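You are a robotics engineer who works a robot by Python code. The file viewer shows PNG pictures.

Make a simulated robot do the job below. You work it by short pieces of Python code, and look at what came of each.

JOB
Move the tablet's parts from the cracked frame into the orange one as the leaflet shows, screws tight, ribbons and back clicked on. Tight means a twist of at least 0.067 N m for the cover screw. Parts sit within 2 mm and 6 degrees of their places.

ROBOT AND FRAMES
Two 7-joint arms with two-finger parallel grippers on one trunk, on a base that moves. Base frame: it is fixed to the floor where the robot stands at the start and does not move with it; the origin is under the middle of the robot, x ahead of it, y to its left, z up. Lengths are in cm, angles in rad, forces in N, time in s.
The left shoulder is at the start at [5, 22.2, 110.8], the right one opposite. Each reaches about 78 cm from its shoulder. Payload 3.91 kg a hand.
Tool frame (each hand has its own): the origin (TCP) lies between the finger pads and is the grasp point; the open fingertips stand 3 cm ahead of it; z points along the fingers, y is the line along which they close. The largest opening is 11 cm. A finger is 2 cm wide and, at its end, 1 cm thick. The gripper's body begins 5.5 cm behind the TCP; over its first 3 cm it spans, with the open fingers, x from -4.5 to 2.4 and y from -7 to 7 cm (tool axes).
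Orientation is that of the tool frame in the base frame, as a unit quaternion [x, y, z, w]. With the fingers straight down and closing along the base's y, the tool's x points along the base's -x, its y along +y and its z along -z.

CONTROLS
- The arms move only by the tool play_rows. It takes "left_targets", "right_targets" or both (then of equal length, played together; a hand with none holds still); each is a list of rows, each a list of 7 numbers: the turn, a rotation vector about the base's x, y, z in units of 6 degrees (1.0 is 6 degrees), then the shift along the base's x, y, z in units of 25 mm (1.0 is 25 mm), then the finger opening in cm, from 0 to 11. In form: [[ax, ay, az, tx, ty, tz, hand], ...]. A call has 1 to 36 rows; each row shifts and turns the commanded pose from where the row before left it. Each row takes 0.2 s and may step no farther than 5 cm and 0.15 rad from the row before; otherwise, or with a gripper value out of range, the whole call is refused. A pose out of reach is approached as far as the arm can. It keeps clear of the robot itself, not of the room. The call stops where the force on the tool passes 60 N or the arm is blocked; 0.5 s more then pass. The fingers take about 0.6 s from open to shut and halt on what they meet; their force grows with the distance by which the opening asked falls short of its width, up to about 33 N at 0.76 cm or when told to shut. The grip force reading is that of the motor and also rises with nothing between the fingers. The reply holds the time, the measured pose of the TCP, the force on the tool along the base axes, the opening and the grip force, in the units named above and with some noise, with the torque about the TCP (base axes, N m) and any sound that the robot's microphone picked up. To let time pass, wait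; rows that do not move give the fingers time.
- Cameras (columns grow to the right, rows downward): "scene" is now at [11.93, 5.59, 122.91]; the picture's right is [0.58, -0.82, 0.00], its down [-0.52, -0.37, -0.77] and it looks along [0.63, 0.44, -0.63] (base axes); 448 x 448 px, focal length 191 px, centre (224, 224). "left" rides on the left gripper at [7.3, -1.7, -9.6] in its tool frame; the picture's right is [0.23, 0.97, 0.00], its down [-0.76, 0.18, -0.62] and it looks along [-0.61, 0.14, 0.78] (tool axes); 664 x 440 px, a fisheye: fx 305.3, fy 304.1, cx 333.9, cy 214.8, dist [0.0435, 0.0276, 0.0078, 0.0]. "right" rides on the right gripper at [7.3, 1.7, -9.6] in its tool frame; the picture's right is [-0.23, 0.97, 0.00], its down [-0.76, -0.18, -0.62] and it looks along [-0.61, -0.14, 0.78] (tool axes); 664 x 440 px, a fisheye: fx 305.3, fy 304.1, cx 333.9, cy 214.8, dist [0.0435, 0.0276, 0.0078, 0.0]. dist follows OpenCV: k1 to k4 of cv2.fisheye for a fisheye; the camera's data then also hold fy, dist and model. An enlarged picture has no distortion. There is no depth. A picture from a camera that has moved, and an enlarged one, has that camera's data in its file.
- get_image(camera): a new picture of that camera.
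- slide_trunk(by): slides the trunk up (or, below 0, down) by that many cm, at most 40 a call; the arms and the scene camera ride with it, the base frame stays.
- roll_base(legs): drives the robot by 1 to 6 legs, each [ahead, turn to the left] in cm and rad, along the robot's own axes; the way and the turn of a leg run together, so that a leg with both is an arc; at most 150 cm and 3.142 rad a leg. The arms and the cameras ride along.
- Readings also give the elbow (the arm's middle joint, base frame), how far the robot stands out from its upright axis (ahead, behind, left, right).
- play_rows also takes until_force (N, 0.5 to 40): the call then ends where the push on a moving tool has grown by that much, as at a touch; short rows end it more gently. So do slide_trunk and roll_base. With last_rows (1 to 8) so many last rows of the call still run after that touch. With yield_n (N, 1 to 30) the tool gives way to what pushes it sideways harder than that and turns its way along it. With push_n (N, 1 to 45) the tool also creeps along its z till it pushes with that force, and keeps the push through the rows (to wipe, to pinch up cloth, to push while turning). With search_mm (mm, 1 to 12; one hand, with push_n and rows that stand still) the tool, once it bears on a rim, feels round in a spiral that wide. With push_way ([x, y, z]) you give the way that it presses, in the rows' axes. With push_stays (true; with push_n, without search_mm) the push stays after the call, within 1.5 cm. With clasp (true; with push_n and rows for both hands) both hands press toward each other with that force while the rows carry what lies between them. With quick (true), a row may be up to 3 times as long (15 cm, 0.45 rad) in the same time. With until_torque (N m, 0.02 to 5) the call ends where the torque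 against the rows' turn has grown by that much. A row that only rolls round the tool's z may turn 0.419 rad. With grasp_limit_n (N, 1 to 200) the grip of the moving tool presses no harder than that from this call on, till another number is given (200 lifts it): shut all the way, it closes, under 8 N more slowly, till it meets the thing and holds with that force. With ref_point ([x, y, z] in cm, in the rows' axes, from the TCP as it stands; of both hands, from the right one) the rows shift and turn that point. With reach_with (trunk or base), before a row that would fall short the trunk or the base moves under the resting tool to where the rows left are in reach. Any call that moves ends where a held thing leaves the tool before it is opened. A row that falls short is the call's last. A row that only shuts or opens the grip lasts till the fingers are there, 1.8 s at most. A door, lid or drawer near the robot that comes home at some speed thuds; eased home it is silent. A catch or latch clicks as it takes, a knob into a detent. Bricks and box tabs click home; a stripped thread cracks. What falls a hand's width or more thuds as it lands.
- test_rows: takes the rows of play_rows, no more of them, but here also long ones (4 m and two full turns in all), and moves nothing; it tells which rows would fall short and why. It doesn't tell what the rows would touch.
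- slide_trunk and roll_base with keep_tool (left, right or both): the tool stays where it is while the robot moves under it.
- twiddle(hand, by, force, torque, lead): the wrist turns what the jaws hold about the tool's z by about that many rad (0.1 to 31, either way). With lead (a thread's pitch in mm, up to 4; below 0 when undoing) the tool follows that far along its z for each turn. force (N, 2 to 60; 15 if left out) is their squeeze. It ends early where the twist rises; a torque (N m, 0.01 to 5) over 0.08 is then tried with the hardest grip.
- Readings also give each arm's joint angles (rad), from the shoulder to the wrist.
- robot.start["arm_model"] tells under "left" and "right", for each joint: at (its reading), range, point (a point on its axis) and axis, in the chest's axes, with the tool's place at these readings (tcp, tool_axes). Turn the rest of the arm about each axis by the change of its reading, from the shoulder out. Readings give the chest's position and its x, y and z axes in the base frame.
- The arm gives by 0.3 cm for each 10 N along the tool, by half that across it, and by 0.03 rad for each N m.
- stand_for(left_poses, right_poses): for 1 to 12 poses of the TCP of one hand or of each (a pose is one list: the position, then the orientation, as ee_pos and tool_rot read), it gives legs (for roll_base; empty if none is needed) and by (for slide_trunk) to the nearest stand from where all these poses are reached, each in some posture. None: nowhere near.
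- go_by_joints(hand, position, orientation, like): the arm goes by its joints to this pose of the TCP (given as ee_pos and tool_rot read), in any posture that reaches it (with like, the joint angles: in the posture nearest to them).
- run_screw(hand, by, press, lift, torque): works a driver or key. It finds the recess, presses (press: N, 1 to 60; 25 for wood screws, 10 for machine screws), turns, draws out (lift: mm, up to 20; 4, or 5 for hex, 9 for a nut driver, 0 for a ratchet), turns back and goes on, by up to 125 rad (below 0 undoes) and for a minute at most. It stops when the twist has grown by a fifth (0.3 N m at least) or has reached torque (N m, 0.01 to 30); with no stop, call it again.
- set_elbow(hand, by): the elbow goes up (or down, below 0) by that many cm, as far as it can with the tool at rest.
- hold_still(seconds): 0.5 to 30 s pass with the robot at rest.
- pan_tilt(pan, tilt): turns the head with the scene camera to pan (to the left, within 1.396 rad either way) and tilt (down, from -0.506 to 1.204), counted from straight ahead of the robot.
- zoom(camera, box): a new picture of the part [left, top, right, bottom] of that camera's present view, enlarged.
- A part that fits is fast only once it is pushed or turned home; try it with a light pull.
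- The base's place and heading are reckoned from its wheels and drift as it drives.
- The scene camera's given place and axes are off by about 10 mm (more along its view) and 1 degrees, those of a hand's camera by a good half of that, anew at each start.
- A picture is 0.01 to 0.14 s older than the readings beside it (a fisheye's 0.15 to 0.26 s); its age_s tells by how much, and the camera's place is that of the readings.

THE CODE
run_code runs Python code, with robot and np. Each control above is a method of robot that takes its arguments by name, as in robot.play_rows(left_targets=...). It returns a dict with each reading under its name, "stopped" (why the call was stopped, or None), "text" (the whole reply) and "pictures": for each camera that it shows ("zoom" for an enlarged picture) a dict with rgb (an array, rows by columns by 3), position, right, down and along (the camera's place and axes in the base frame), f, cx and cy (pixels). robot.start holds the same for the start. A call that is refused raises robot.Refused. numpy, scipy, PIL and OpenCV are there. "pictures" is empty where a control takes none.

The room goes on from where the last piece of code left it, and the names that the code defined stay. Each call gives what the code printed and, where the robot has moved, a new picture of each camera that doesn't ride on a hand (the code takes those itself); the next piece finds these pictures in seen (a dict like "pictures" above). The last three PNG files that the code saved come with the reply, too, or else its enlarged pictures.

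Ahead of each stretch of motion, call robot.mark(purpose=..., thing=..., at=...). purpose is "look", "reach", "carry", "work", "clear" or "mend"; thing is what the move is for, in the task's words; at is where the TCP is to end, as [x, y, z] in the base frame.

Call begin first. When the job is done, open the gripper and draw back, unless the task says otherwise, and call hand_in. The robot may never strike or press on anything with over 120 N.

Request:
begin()

```text
The code runs in /workdir/runs/start0.
clock: 0.0
left_ee_pos: [32.62, 45.76, 110.98]
left_tool_rot: [-0.001, 1.0, 0.0, 0.001]
left_wrist_force: [0.2, 0.3, -0.5]
left_torque: [-0.02, 0.0, 0.02]
left_opening: 10.98
left_grasp_force: 0.1
left_joint angles: [0.173, 1.988, 0.112, 1.728, 2.033, -1.777, 0.195]
left_elbow: [4.68, 49.37, 123.14]
right_ee_pos: [46.2, 0.49, 104.29]
right_tool_rot: [0.0, 1.0, 0.0, 0.0]
right_wrist_force: [0.3, 0.7, -0.6]
right_torque: [-0.01, 0.02, 0.02]
right_opening: 11.02
right_grasp_force: 0.1
right_joint angles: [1.709, 0.147, -1.342, 1.325, -1.496, 1.845, -1.937]
right_elbow: [34.39, -24.44, 115.28]
trunk travel left (down, up): [-35.0, 13.2]
robot x, y, heading: [-0.31, -0.22, 0.001]
stands out: [50.7, 29.3, 55.8, 31.2]
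chest position: [-0.01, 0.05, 110.89]
chest axes: [[1.0, 0.0, 0.0], [0.0, 1.0, 0.0], [0.0, 0.0, 1.0]]
head pan, tilt: [0.613, 0.688]
at 0 s; pictures: scene
```

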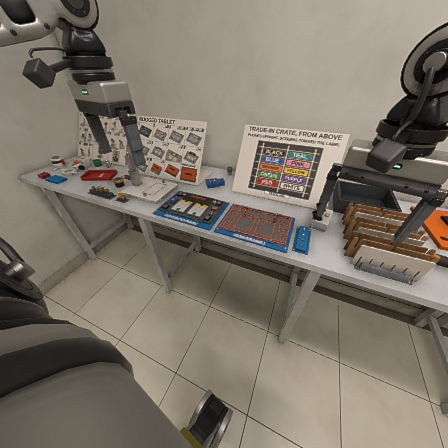

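```python
from PIL import Image
import json
print(robot.start.keys())
for k,v in robot.start.items():
    if k not in('pictures','text'): print(k, v)
def save(p,name):
    Image.fromarray(np.asarray(p['rgb']).astype(np.uint8)).save(name)
r=robot.get_image(camera='left'); print(r['text']); save(r['pictures']['left'],'l.png')
r=robot.get_image(camera='right'); print(r['text']); save(r['pictures']['right'],'r.png')
r=robot.zoom(camera='scene',box=[10,100,230,260]); print(r['text']); save(r['pictures']['zoom'],'z.png')
print({k:v for k,v in r['pictures']['zoom'].items() if k!='rgb'}, r['pictures']['zoom']['rgb'].shape)
```

```text
dict_keys(['stopped', 'text', 'clock', 'left_ee_pos', 'left_tool_rot', 'left_wrist_force', 'left_torque', 'left_opening', 'left_grasp_force', 'left_joint angles', 'left_elbow', 'right_ee_pos', 'right_tool_rot', 'right_wrist_force', 'right_torque', 'right_opening', 'right_grasp_force', 'right_joint angles', 'right_elbow', 'trunk travel left (down, up)', 'robot x, y, heading', 'stands out', 'chest position', 'chest axes', 'head pan, tilt', 'pictures', 'arm_model'])
stopped None
clock 0.0
left_ee_pos [32.62, 45.76, 110.98]
left_tool_rot [-0.001, 1.0, 0.0, 0.001]
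left_wrist_force [0.2, 0.3, -0.5]
left_torque [-0.02, 0.0, 0.02]
left_opening 10.98
left_grasp_force 0.1
left_joint angles [0.173, 1.988, 0.112, 1.728, 2.033, -1.777, 0.195]
left_elbow [4.68, 49.37, 123.14]
right_ee_pos [46.2, 0.49, 104.29]
right_tool_rot [0.0, 1.0, 0.0, 0.0]
right_wrist_force [0.3, 0.7, -0.6]
right_torque [-0.01, 0.02, 0.02]
right_opening 11.02
right_grasp_force 0.1
right_joint angles [1.709, 0.147, -1.342, 1.325, -1.496, 1.845, -1.937]
right_elbow [34.39, -24.44, 115.28]
trunk travel left (down, up) [-35.0, 13.2]
robot x, y, heading [-0.31, -0.22, 0.001]
stands out [50.7, 29.3, 55.8, 31.2]
chest position [-0.01, 0.05, 110.89]
chest axes [[1.0, 0.0, 0.0], [0.0, 1.0, 0.0], [0.0, 0.0, 1.0]]
head pan, tilt [0.613, 0.688]
arm_model {'left': {'at': [0.17366, 1.98845, 0.11222, 1.7284, 2.03366, -1.77762, 0.19548], 'range': [[-1.15192, 2.96706], [-0.40143, 2.56563], [-2.56563, 2.56563], [0.03491, 2.51327], [-2.86234, 2.86234], [-2.00713, 2.00713], [-3.00197, 3.00197]], 'point': [[5.0, 15.78, 0.0], [5.0, 22.22, 0.0], [4.37, 30.38, 3.57], [4.84, 49.34, 12.43], [13.85, 49.39, 15.21], [32.65, 45.7, 19.25], [32.66, 45.7, 13.75]], 'axis': [[0.0, -1.0, 0.0], [0.985, 0.0, 0.1727], [0.07, -0.9141, -0.3995], [0.2671, 0.403, -0.8753], [-0.9602, 0.1883, -0.2063], [-0.1924, -0.9813, -0.0004], [-0.0011, -0.0002, 1.0]], 'slides': [False, False, False, False, False, False, False], 'tcp': [32.67, 45.71, 0.25], 'tool_axes': [[-1.0, -0.002, -0.0011], [-0.002, 1.0, 0.0002], [0.0011, 0.0002, -1.0]]}, 'right': {'at': [1.70798, 0.14661, -1.34181, 1.32436, -1.49645, 1.84411, -1.93784], 'range': [[-1.15192, 2.96706], [-0.40143, 2.56563], [-2.56563, 2.56563], [0.03491, 2.51327], [-2.86234, 2.86234], [-2.00713, 2.00713], [-3.00197, 3.00197]], 'point': [[5.0, -15.78, 0.0], [5.0, -22.22, 0.0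], [13.75, -23.53, 1.21], [34.38, -24.64, 4.51], [39.42, -17.11, 7.15], [46.18, 0.49, 12.43], [46.18, 0.49, 6.93]], 'axis': [[0.0, -1.0, 0.0], [0.1367, 0.0, -0.9906], [0.98, -0.146, 0.1353], [-0.166, -0.2246, 0.9602], [0.3455, 0.8987, 0.27], [-0.9334, 0.3589, 0.0], [0.0, 0.0, -1.0]], 'slides': [False, False, False, False, False, False, False], 'tcp': [46.18, 0.49, -6.57], 'tool_axes': [[-1.0, 0.0, 0.0], [0.0, 1.0, 0.0], [0.0, 0.0, -1.0]]}}
taken
taken
2.04 times; it has an f, cx and cy of its own
{'position': array([ 11.93,   5.59, 122.91]), 'right': array([ 0.5754, -0.8178,  0.    ]), 'down': array([-0.5192, -0.3653, -0.7726]), 'along': array([ 0.6319,  0.4446, -0.6349]), 'f': 388.3, 'cx': 435.8, 'cy': 313.6, 'age_s': 0.081} (448, 448, 3)
at 0 s; pictures: l.png, r.png, z.png
```

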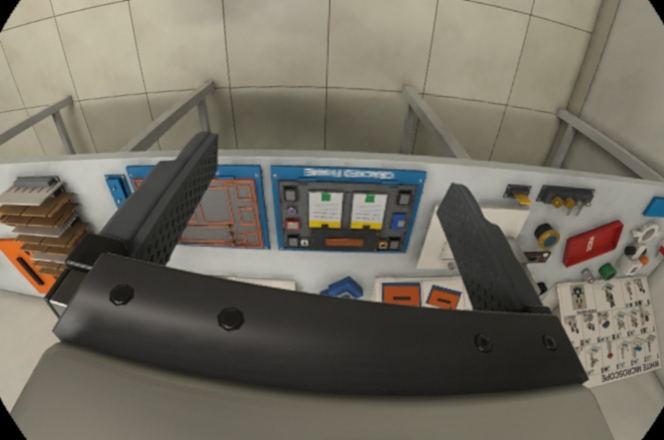

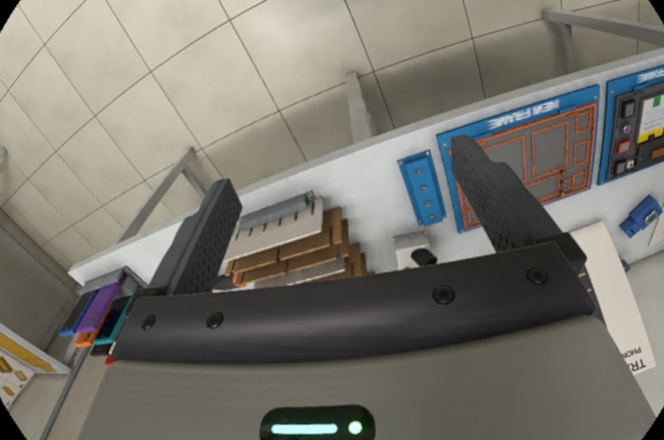

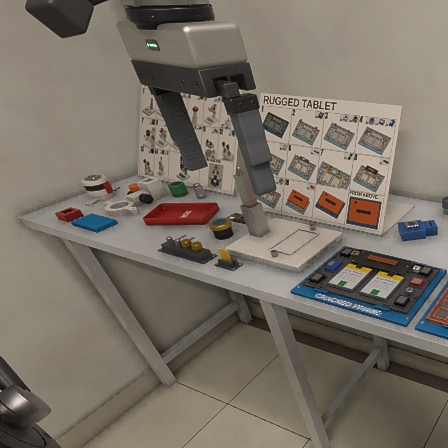

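```python
def zoom(cam,box,name=None,up=1):
    r=robot.zoom(camera=cam,box=box); p=r['pictures']['zoom']
    if name:
        im=Image.fromarray(np.asarray(p['rgb']).astype(np.uint8))
        if up!=1: im=im.resize((int(im.width*up),int(im.height*up)),Image.BICUBIC)
        im.save(name)
    return p
p=zoom('scene',[132,112,212,192],'z1.png',2)
p=zoom('scene',[150,170,230,250],'z2.png',2)
p=zoom('scene',[210,180,320,290],'z3.png',2)
```

```text
at 0 s; pictures: z1.png, z2.png, z3.png
```

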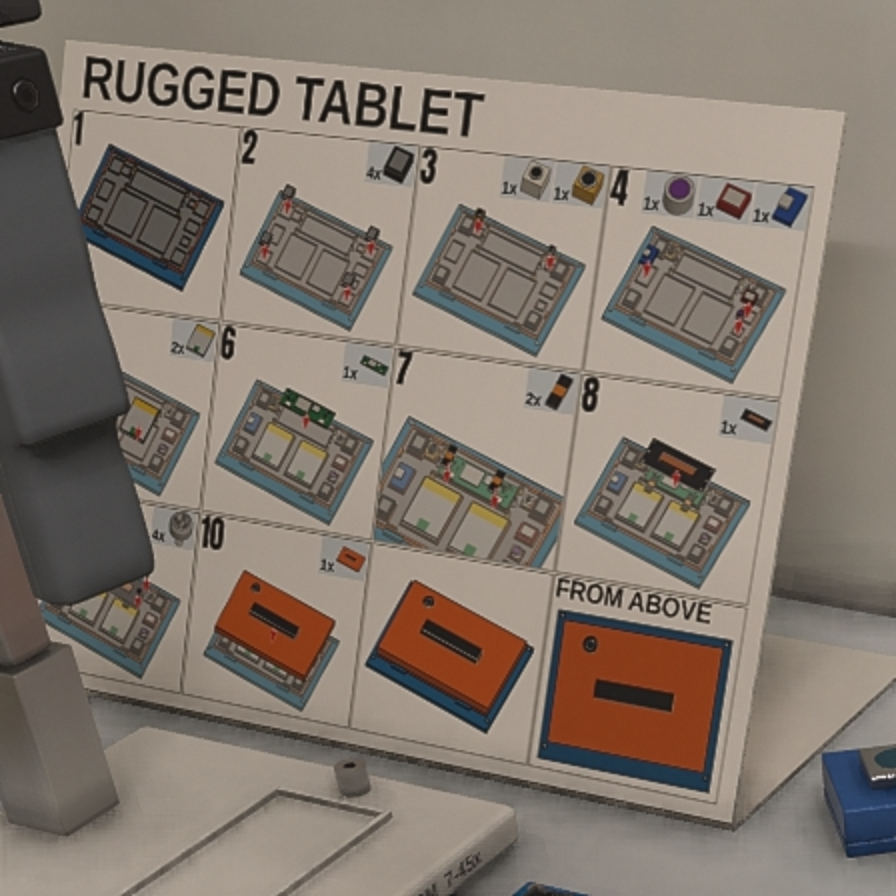

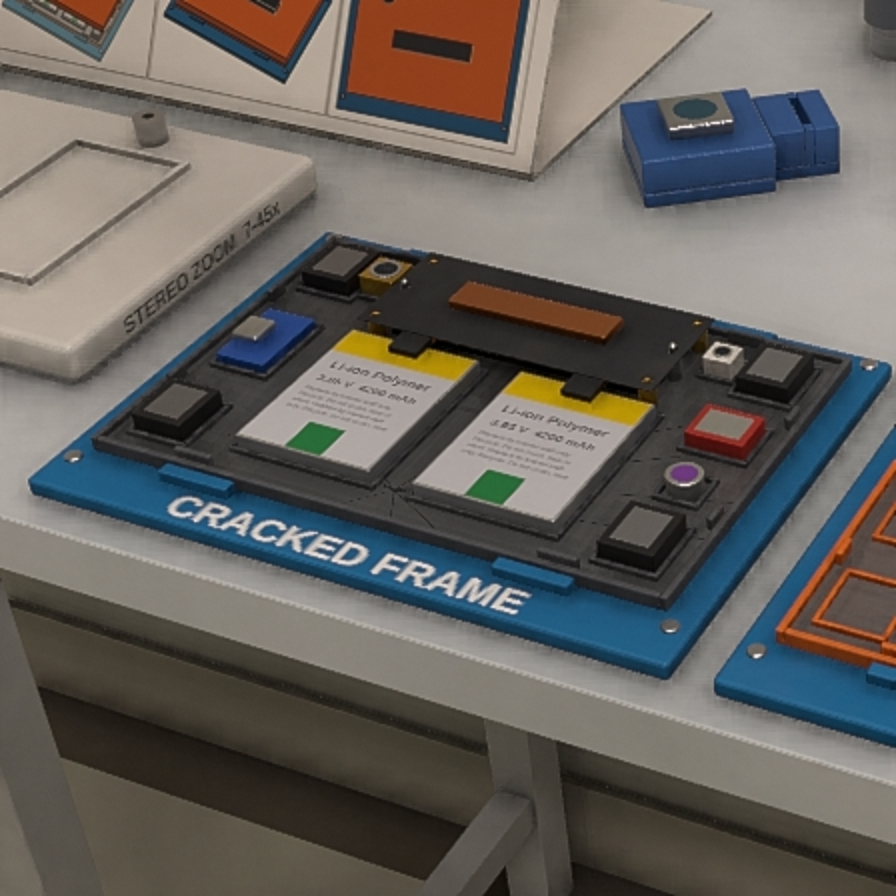

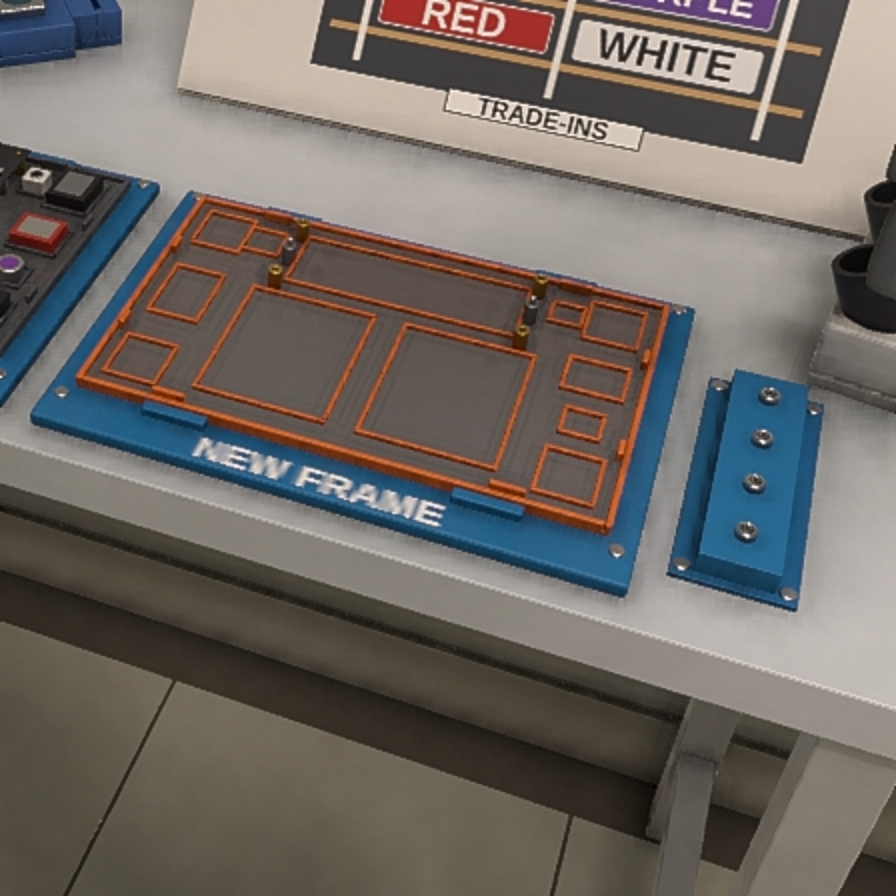

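```python
p=zoom('scene',[290,150,448,308],'z1.png',2)
p=zoom('scene',[150,118,190,158],'z2.png',2)
p=zoom('scene',[170,122,210,162],'z3.png',2)
```

```text
at 0 s; pictures: z1.png, z2.png, z3.png
```

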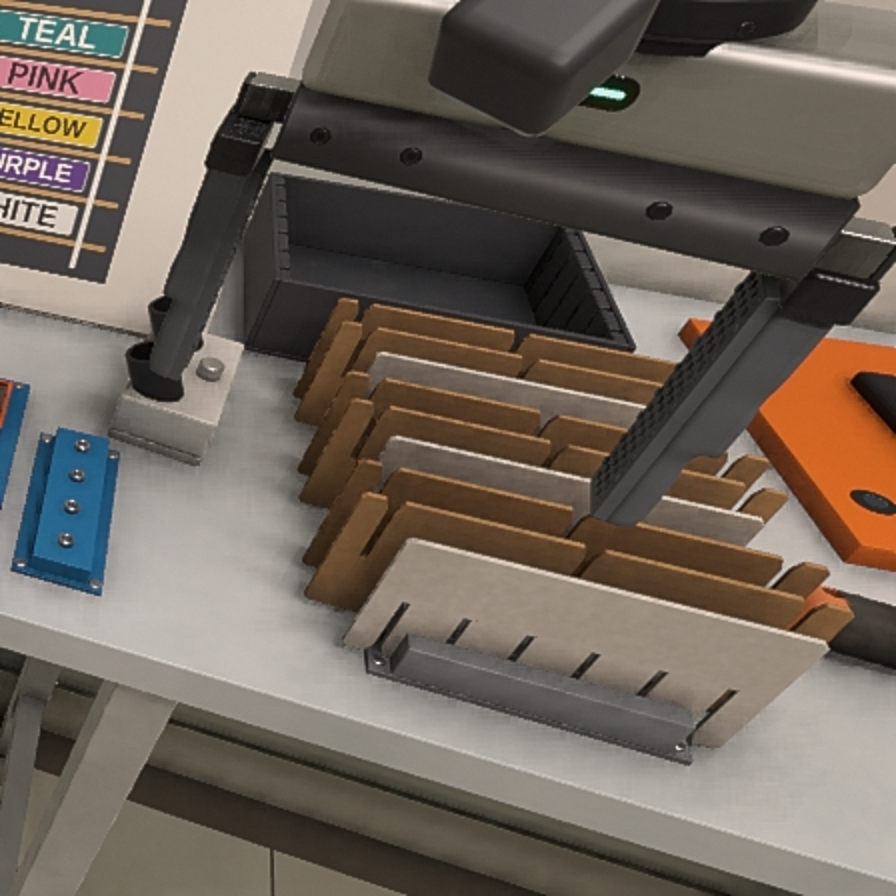

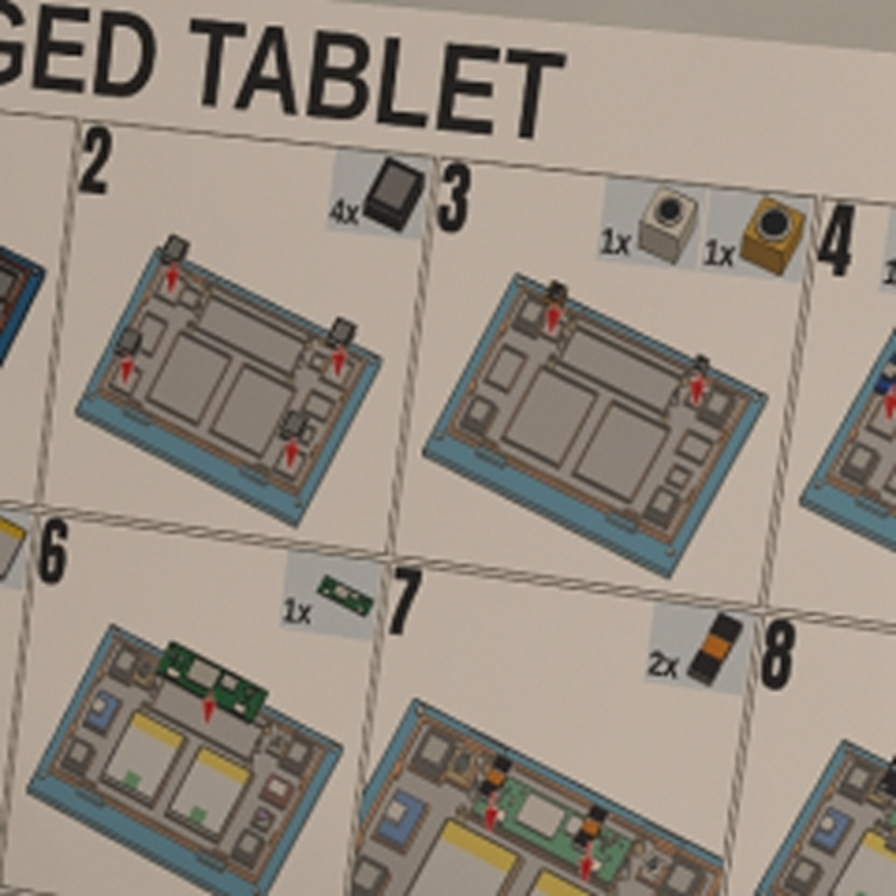

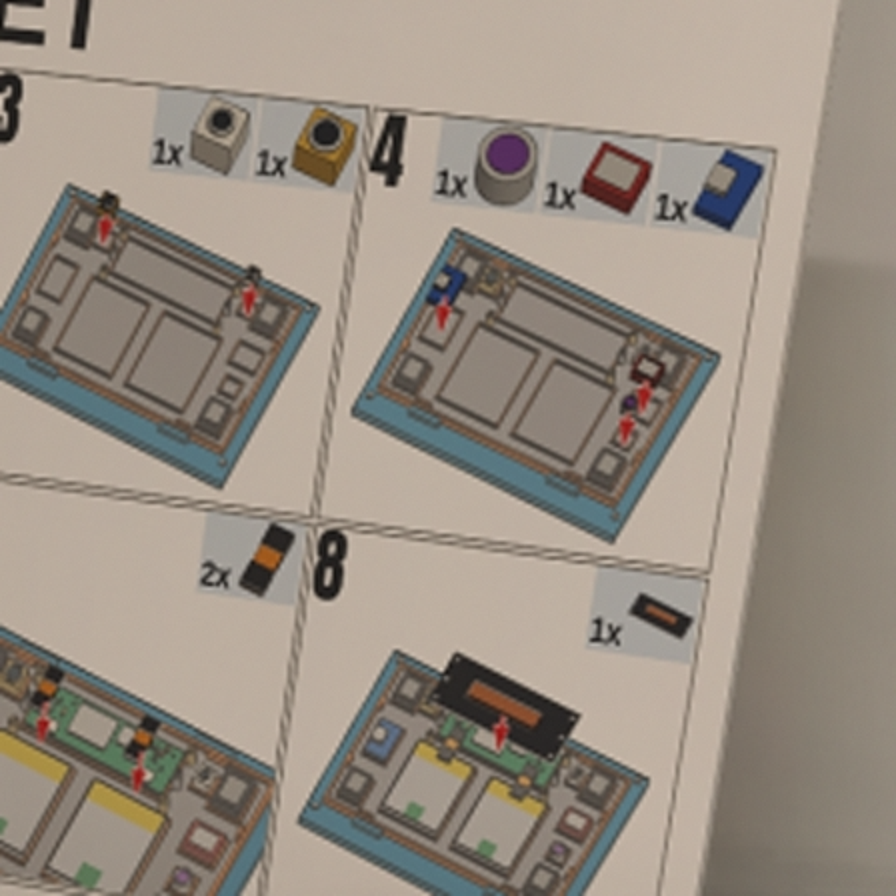

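```python
p=zoom('left',[260,140,440,280],'z1.png',2); print({k:v for k,v in p.items() if k!='rgb'}, p['rgb'].shape)
p=zoom('right',[370,130,490,280],'z2.png',2); print({k:v for k,v in p.items() if k!='rgb'}, p['rgb'].shape)
p=zoom('scene',[300,190,350,240],'z3.png',2)
r=robot.get_image(camera='left'); print({k:v for k,v in r['pictures']['left'].items() if k!='rgb'})
```

```text
{'position': array([ 25.44,  44.09, 120.69]), 'right': array([-2.287e-01,  9.735e-01,  1.000e-04]), 'down': array([0.76  , 0.1784, 0.625 ]), 'along': array([ 0.6084,  0.143 , -0.7806]), 'f': 1076.2, 'cx': 269.6, 'cy': 350.4, 'age_s': 0.216} (664, 664, 3)
{'position': array([ 38.83,   2.06, 113.73]), 'right': array([2.283e-01, 9.736e-01, 7.000e-04]), 'down': array([ 0.7615, -0.179 ,  0.623 ]), 'along': array([ 0.6067, -0.1417, -0.7823]), 'f': 1222.2, 'cx': -86.4, 'cy': 376.6, 'age_s': 0.192} (664, 664, 3)
{'position': array([ 25.44,  44.09, 120.69]), 'right': array([-2.287e-01,  9.735e-01,  1.000e-04]), 'down': array([0.76  , 0.1784, 0.625 ]), 'along': array([ 0.6084,  0.143 , -0.7806]), 'f': 305.3, 'cx': 333.9, 'cy': 214.8, 'fy': 304.1, 'dist': array([0.0435, 0.0276, 0.0078, 0.    ]), 'model': 'fisheye', 'age_s': 0.216}
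at 0 s; pictures: z1.png, z2.png, z3.png
```

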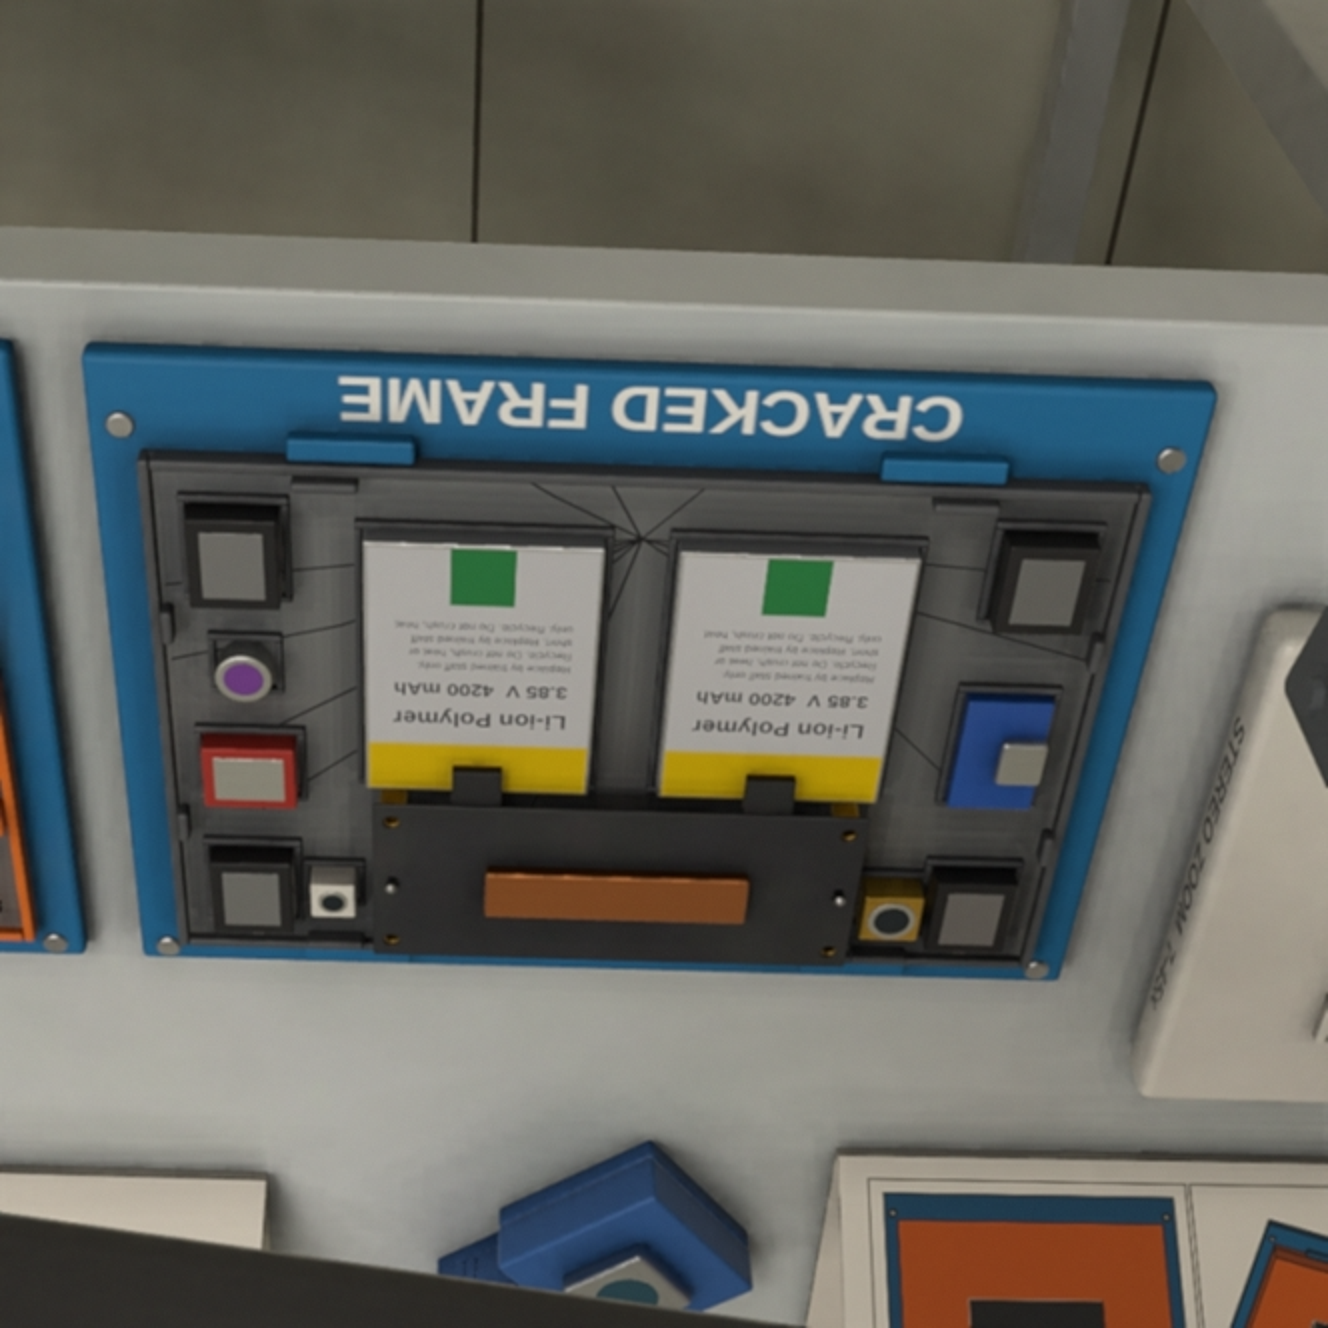

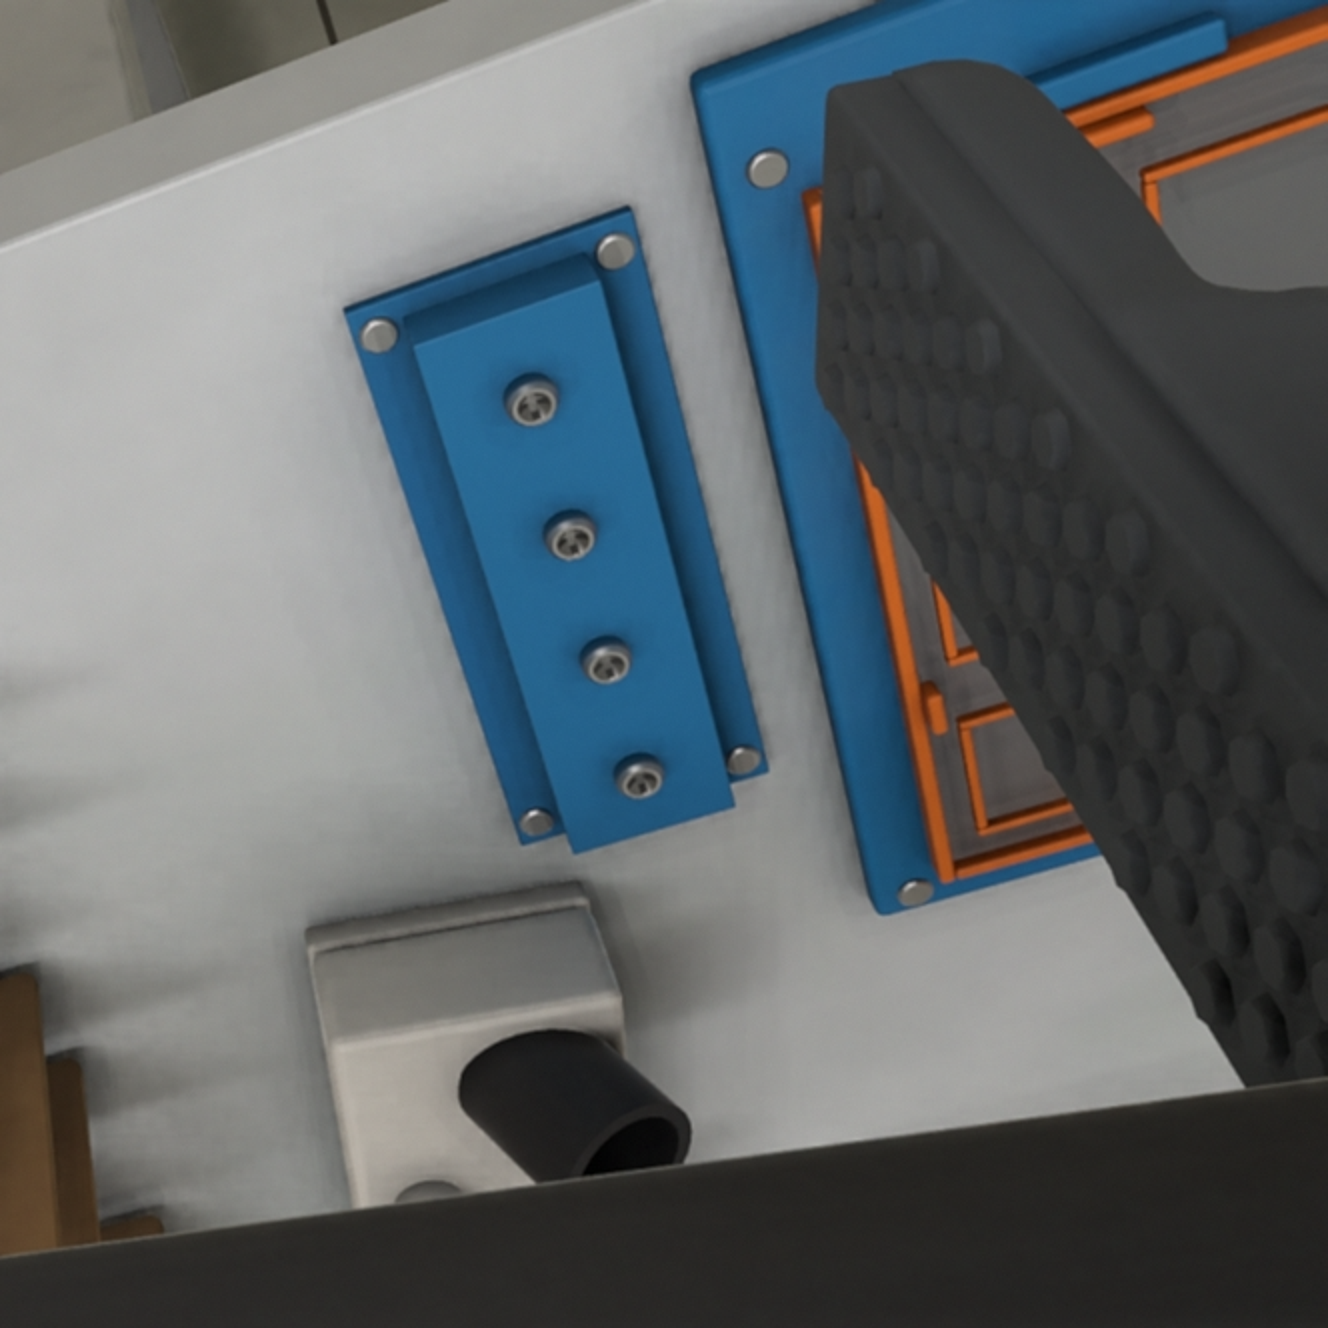

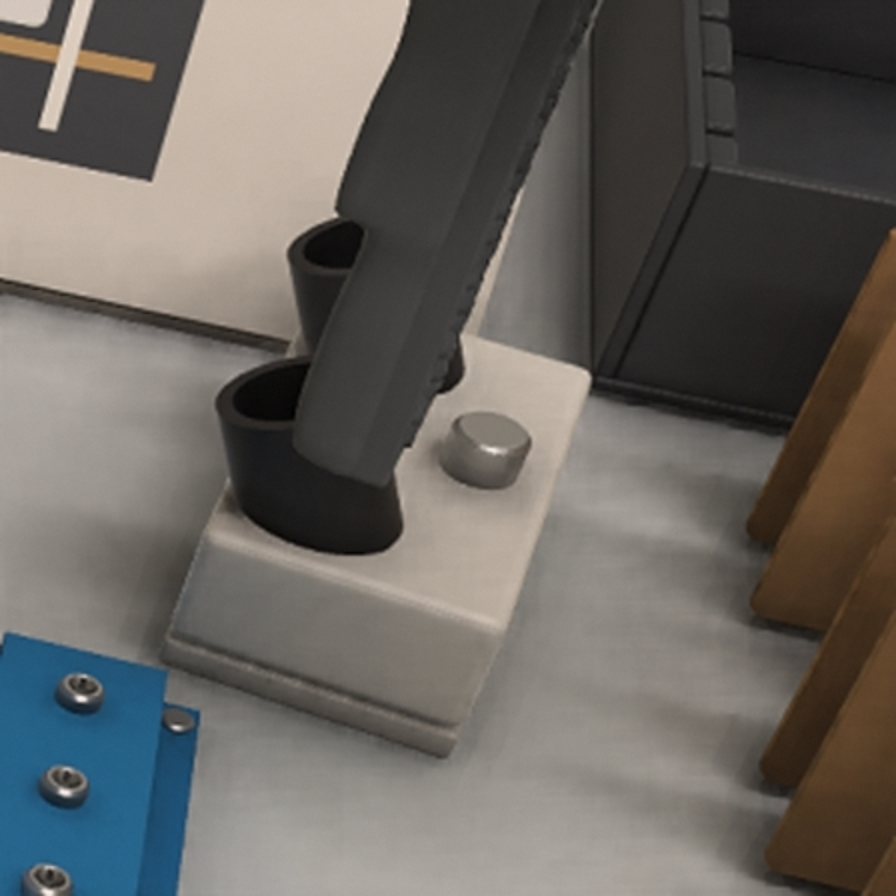

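```python
p=zoom('left',[480,150,664,320],'z1.png',1.5)
p=zoom('scene',[20,140,150,230],'z2.png',2)
p=zoom('right',[0,200,260,400],'z3.png',1.5)
```

```text
at 0 s; pictures: z1.png, z2.png, z3.png
```

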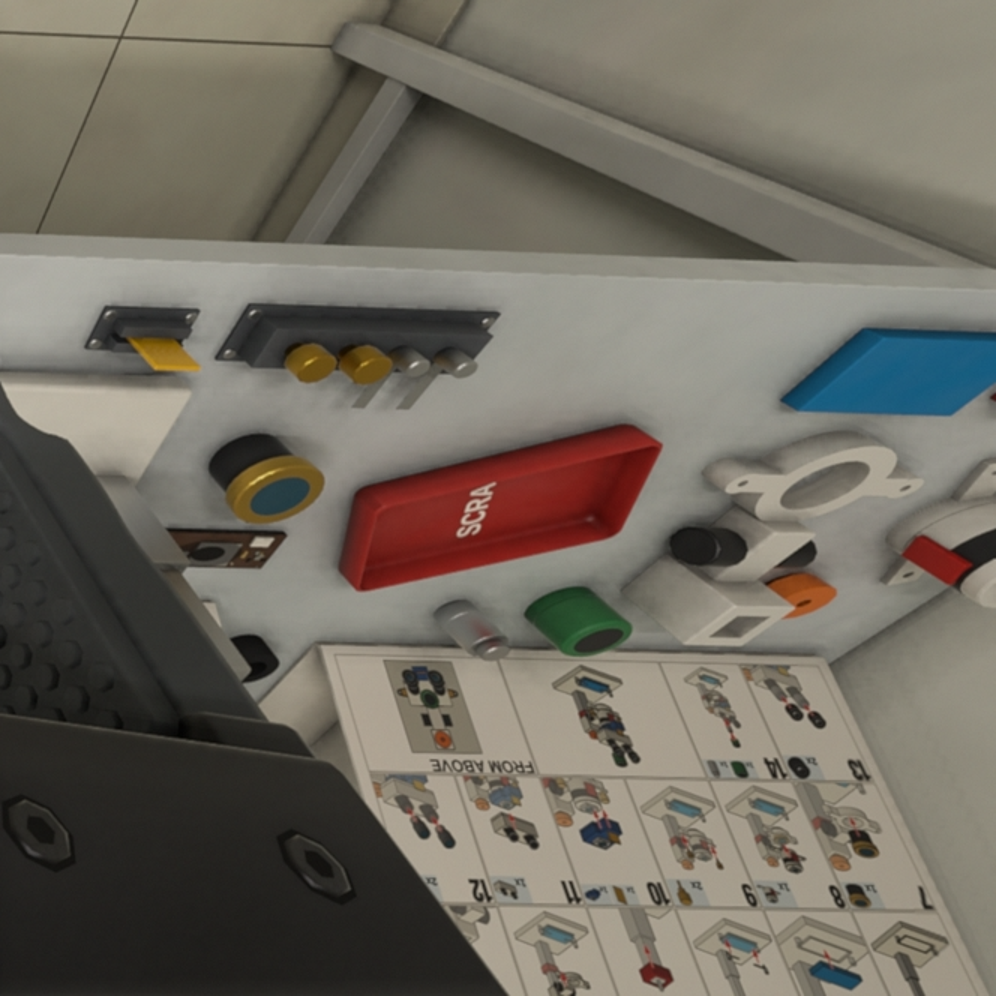

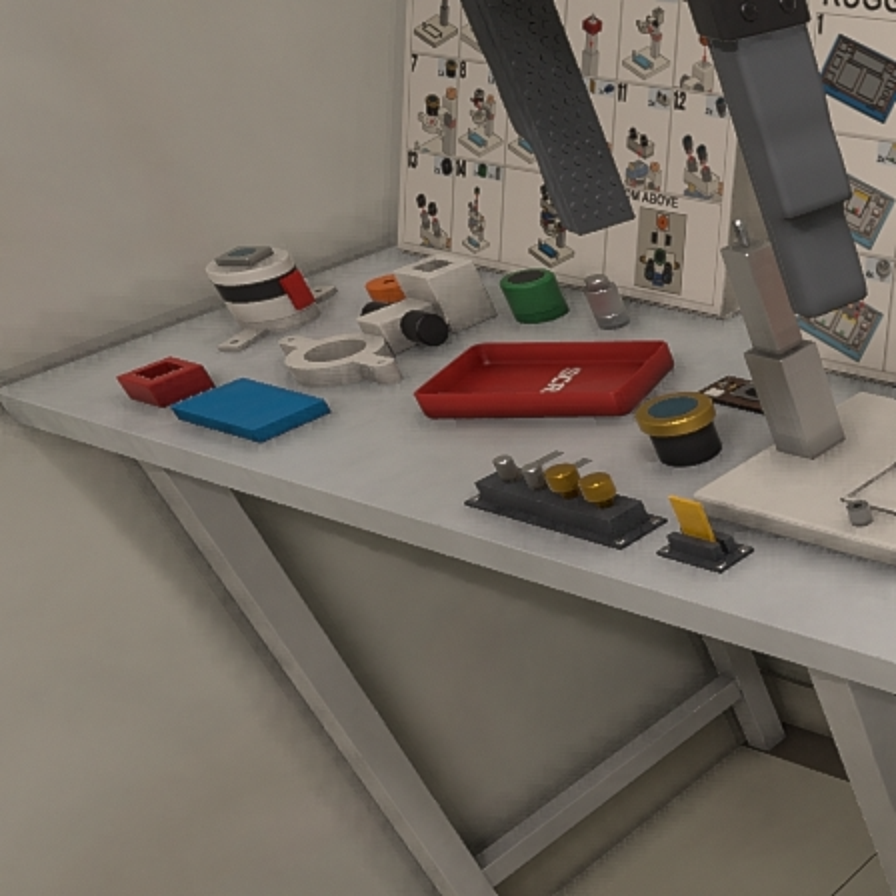

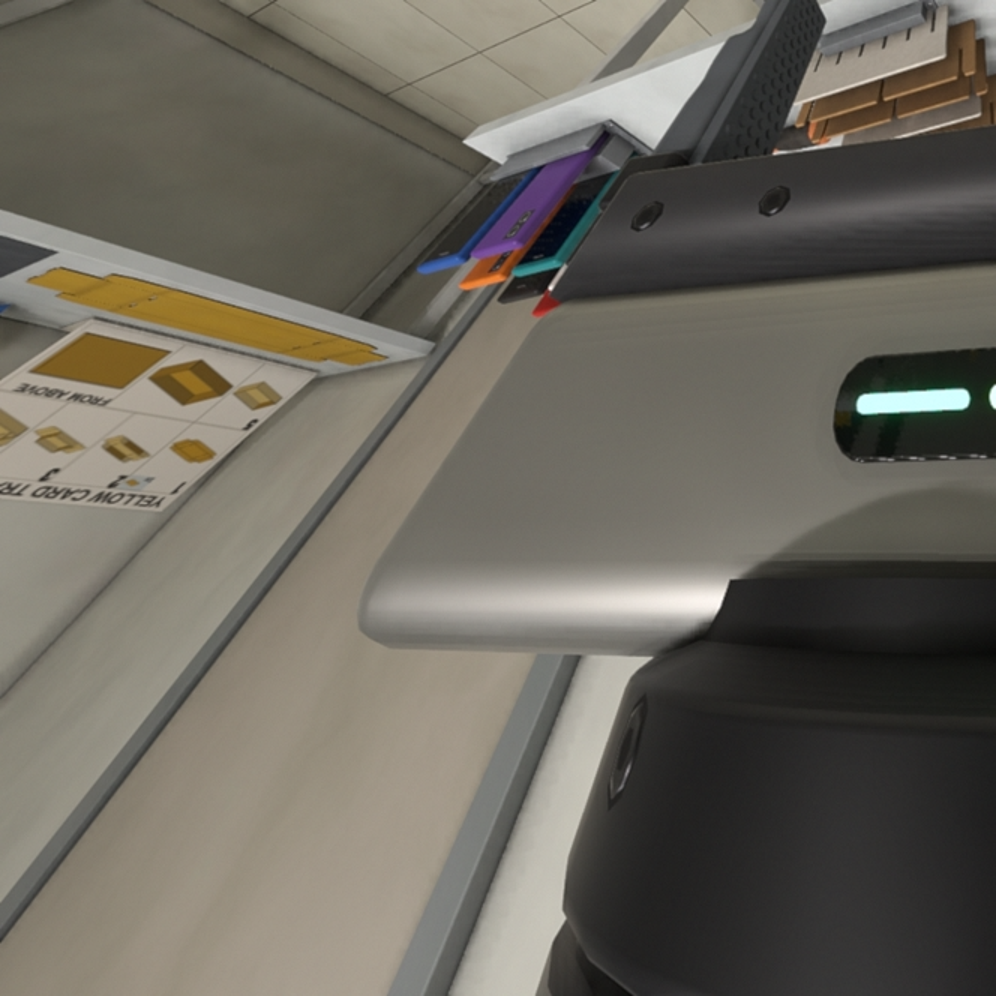

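```python
p=zoom('scene',[195,150,255,210],'z1.png',1.5)
robot.mark(purpose='look',thing='orange back and driver',at=[46.2,0.5,104.3])
r=robot.pan_tilt(pan=-0.45,tilt=0.7); print(r['text'])
r=robot.get_image(camera='scene'); print({k:v for k,v in r['pictures']['scene'].items() if k!='rgb'})
p=zoom('scene',[120,100,340,320],'z2.png',2)
```

```text
clock: 1.7
left_ee_pos: [32.62, 45.76, 110.98]
left_tool_rot: [-0.001, 1.0, 0.0, 0.001]
left_wrist_force: [-0.1, 0.6, -0.3]
left_torque: [0.01, 0.0, 0.05]
left_opening: 10.98
left_grasp_force: 0.0
left_joint angles: [0.173, 1.988, 0.112, 1.728, 2.033, -1.777, 0.195]
left_elbow: [4.68, 49.37, 123.14]
right_ee_pos: [46.2, 0.49, 104.29]
right_tool_rot: [0.0, 1.0, 0.0, 0.0]
right_wrist_force: [0.3, -0.9, -0.3]
right_torque: [0.0, 0.01, 0.01]
right_opening: 11.02
right_grasp_force: 0.0
right_joint angles: [1.709, 0.147, -1.342, 1.325, -1.496, 1.845, -1.937]
right_elbow: [34.39, -24.44, 115.28]
trunk travel left (down, up): [-35.0, 13.2]
robot x, y, heading: [-0.31, -0.22, 0.001]
stands out: [50.7, 29.3, 55.8, 31.2]
chest position: [-0.01, 0.05, 110.89]
chest axes: [[1.0, 0.0, 0.0], [0.0, 1.0, 0.0], [0.0, 0.0, 1.0]]
head pan, tilt: [-0.45, 0.698]
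{'position': array([ 12.69,  -4.2 , 122.81]), 'right': array([-0.4347, -0.9006,  0.    ]), 'down': array([-0.5791,  0.2795, -0.7659]), 'along': array([ 0.6897, -0.3329, -0.643 ]), 'f': 190.7, 'cx': 224.0, 'cy': 224.0, 'age_s': 0.086}
at 2 s; pictures: scene, z1.png, z2.png
```

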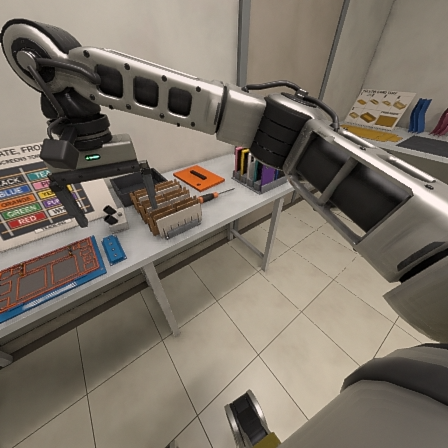

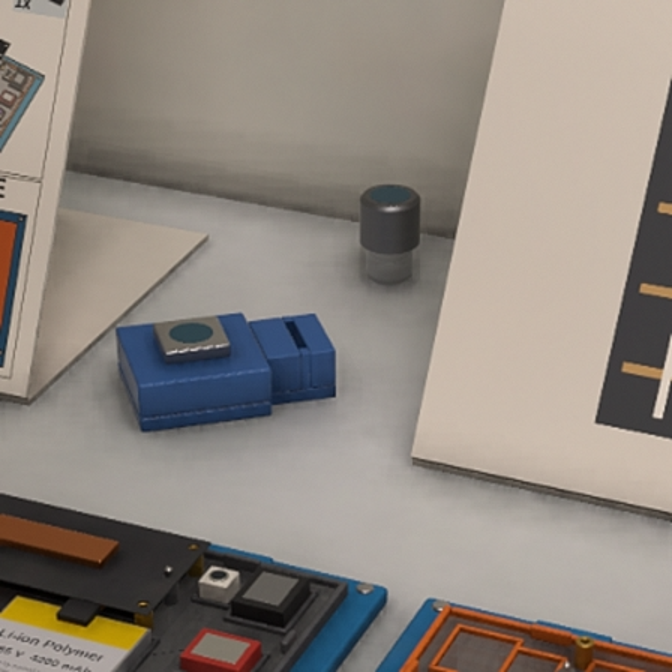

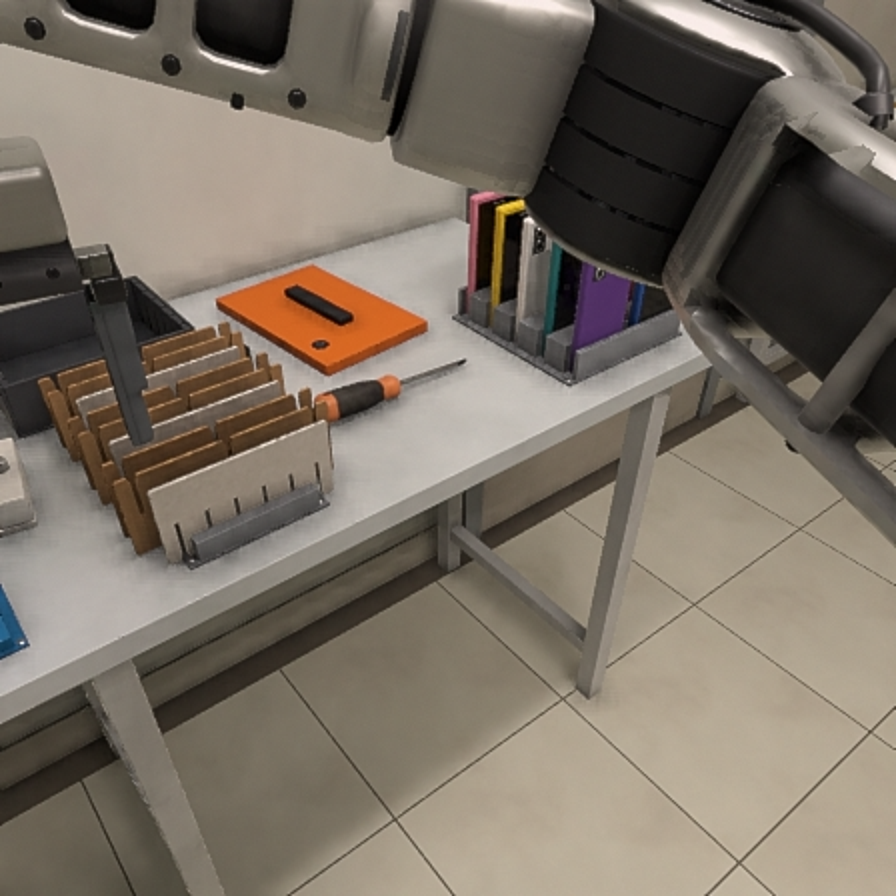

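```python
P1=robot.get_image(camera='scene')['pictures']['scene']
pa=zoom('scene',[168,155,243,230],'z1.png',2)
pb=zoom('scene',[0,205,130,335],'z2.png',2)
pc=zoom('scene',[320,60,448,188],'z3.png',2)
```

```text
at 2 s; pictures: z1.png, z2.png, z3.png
```

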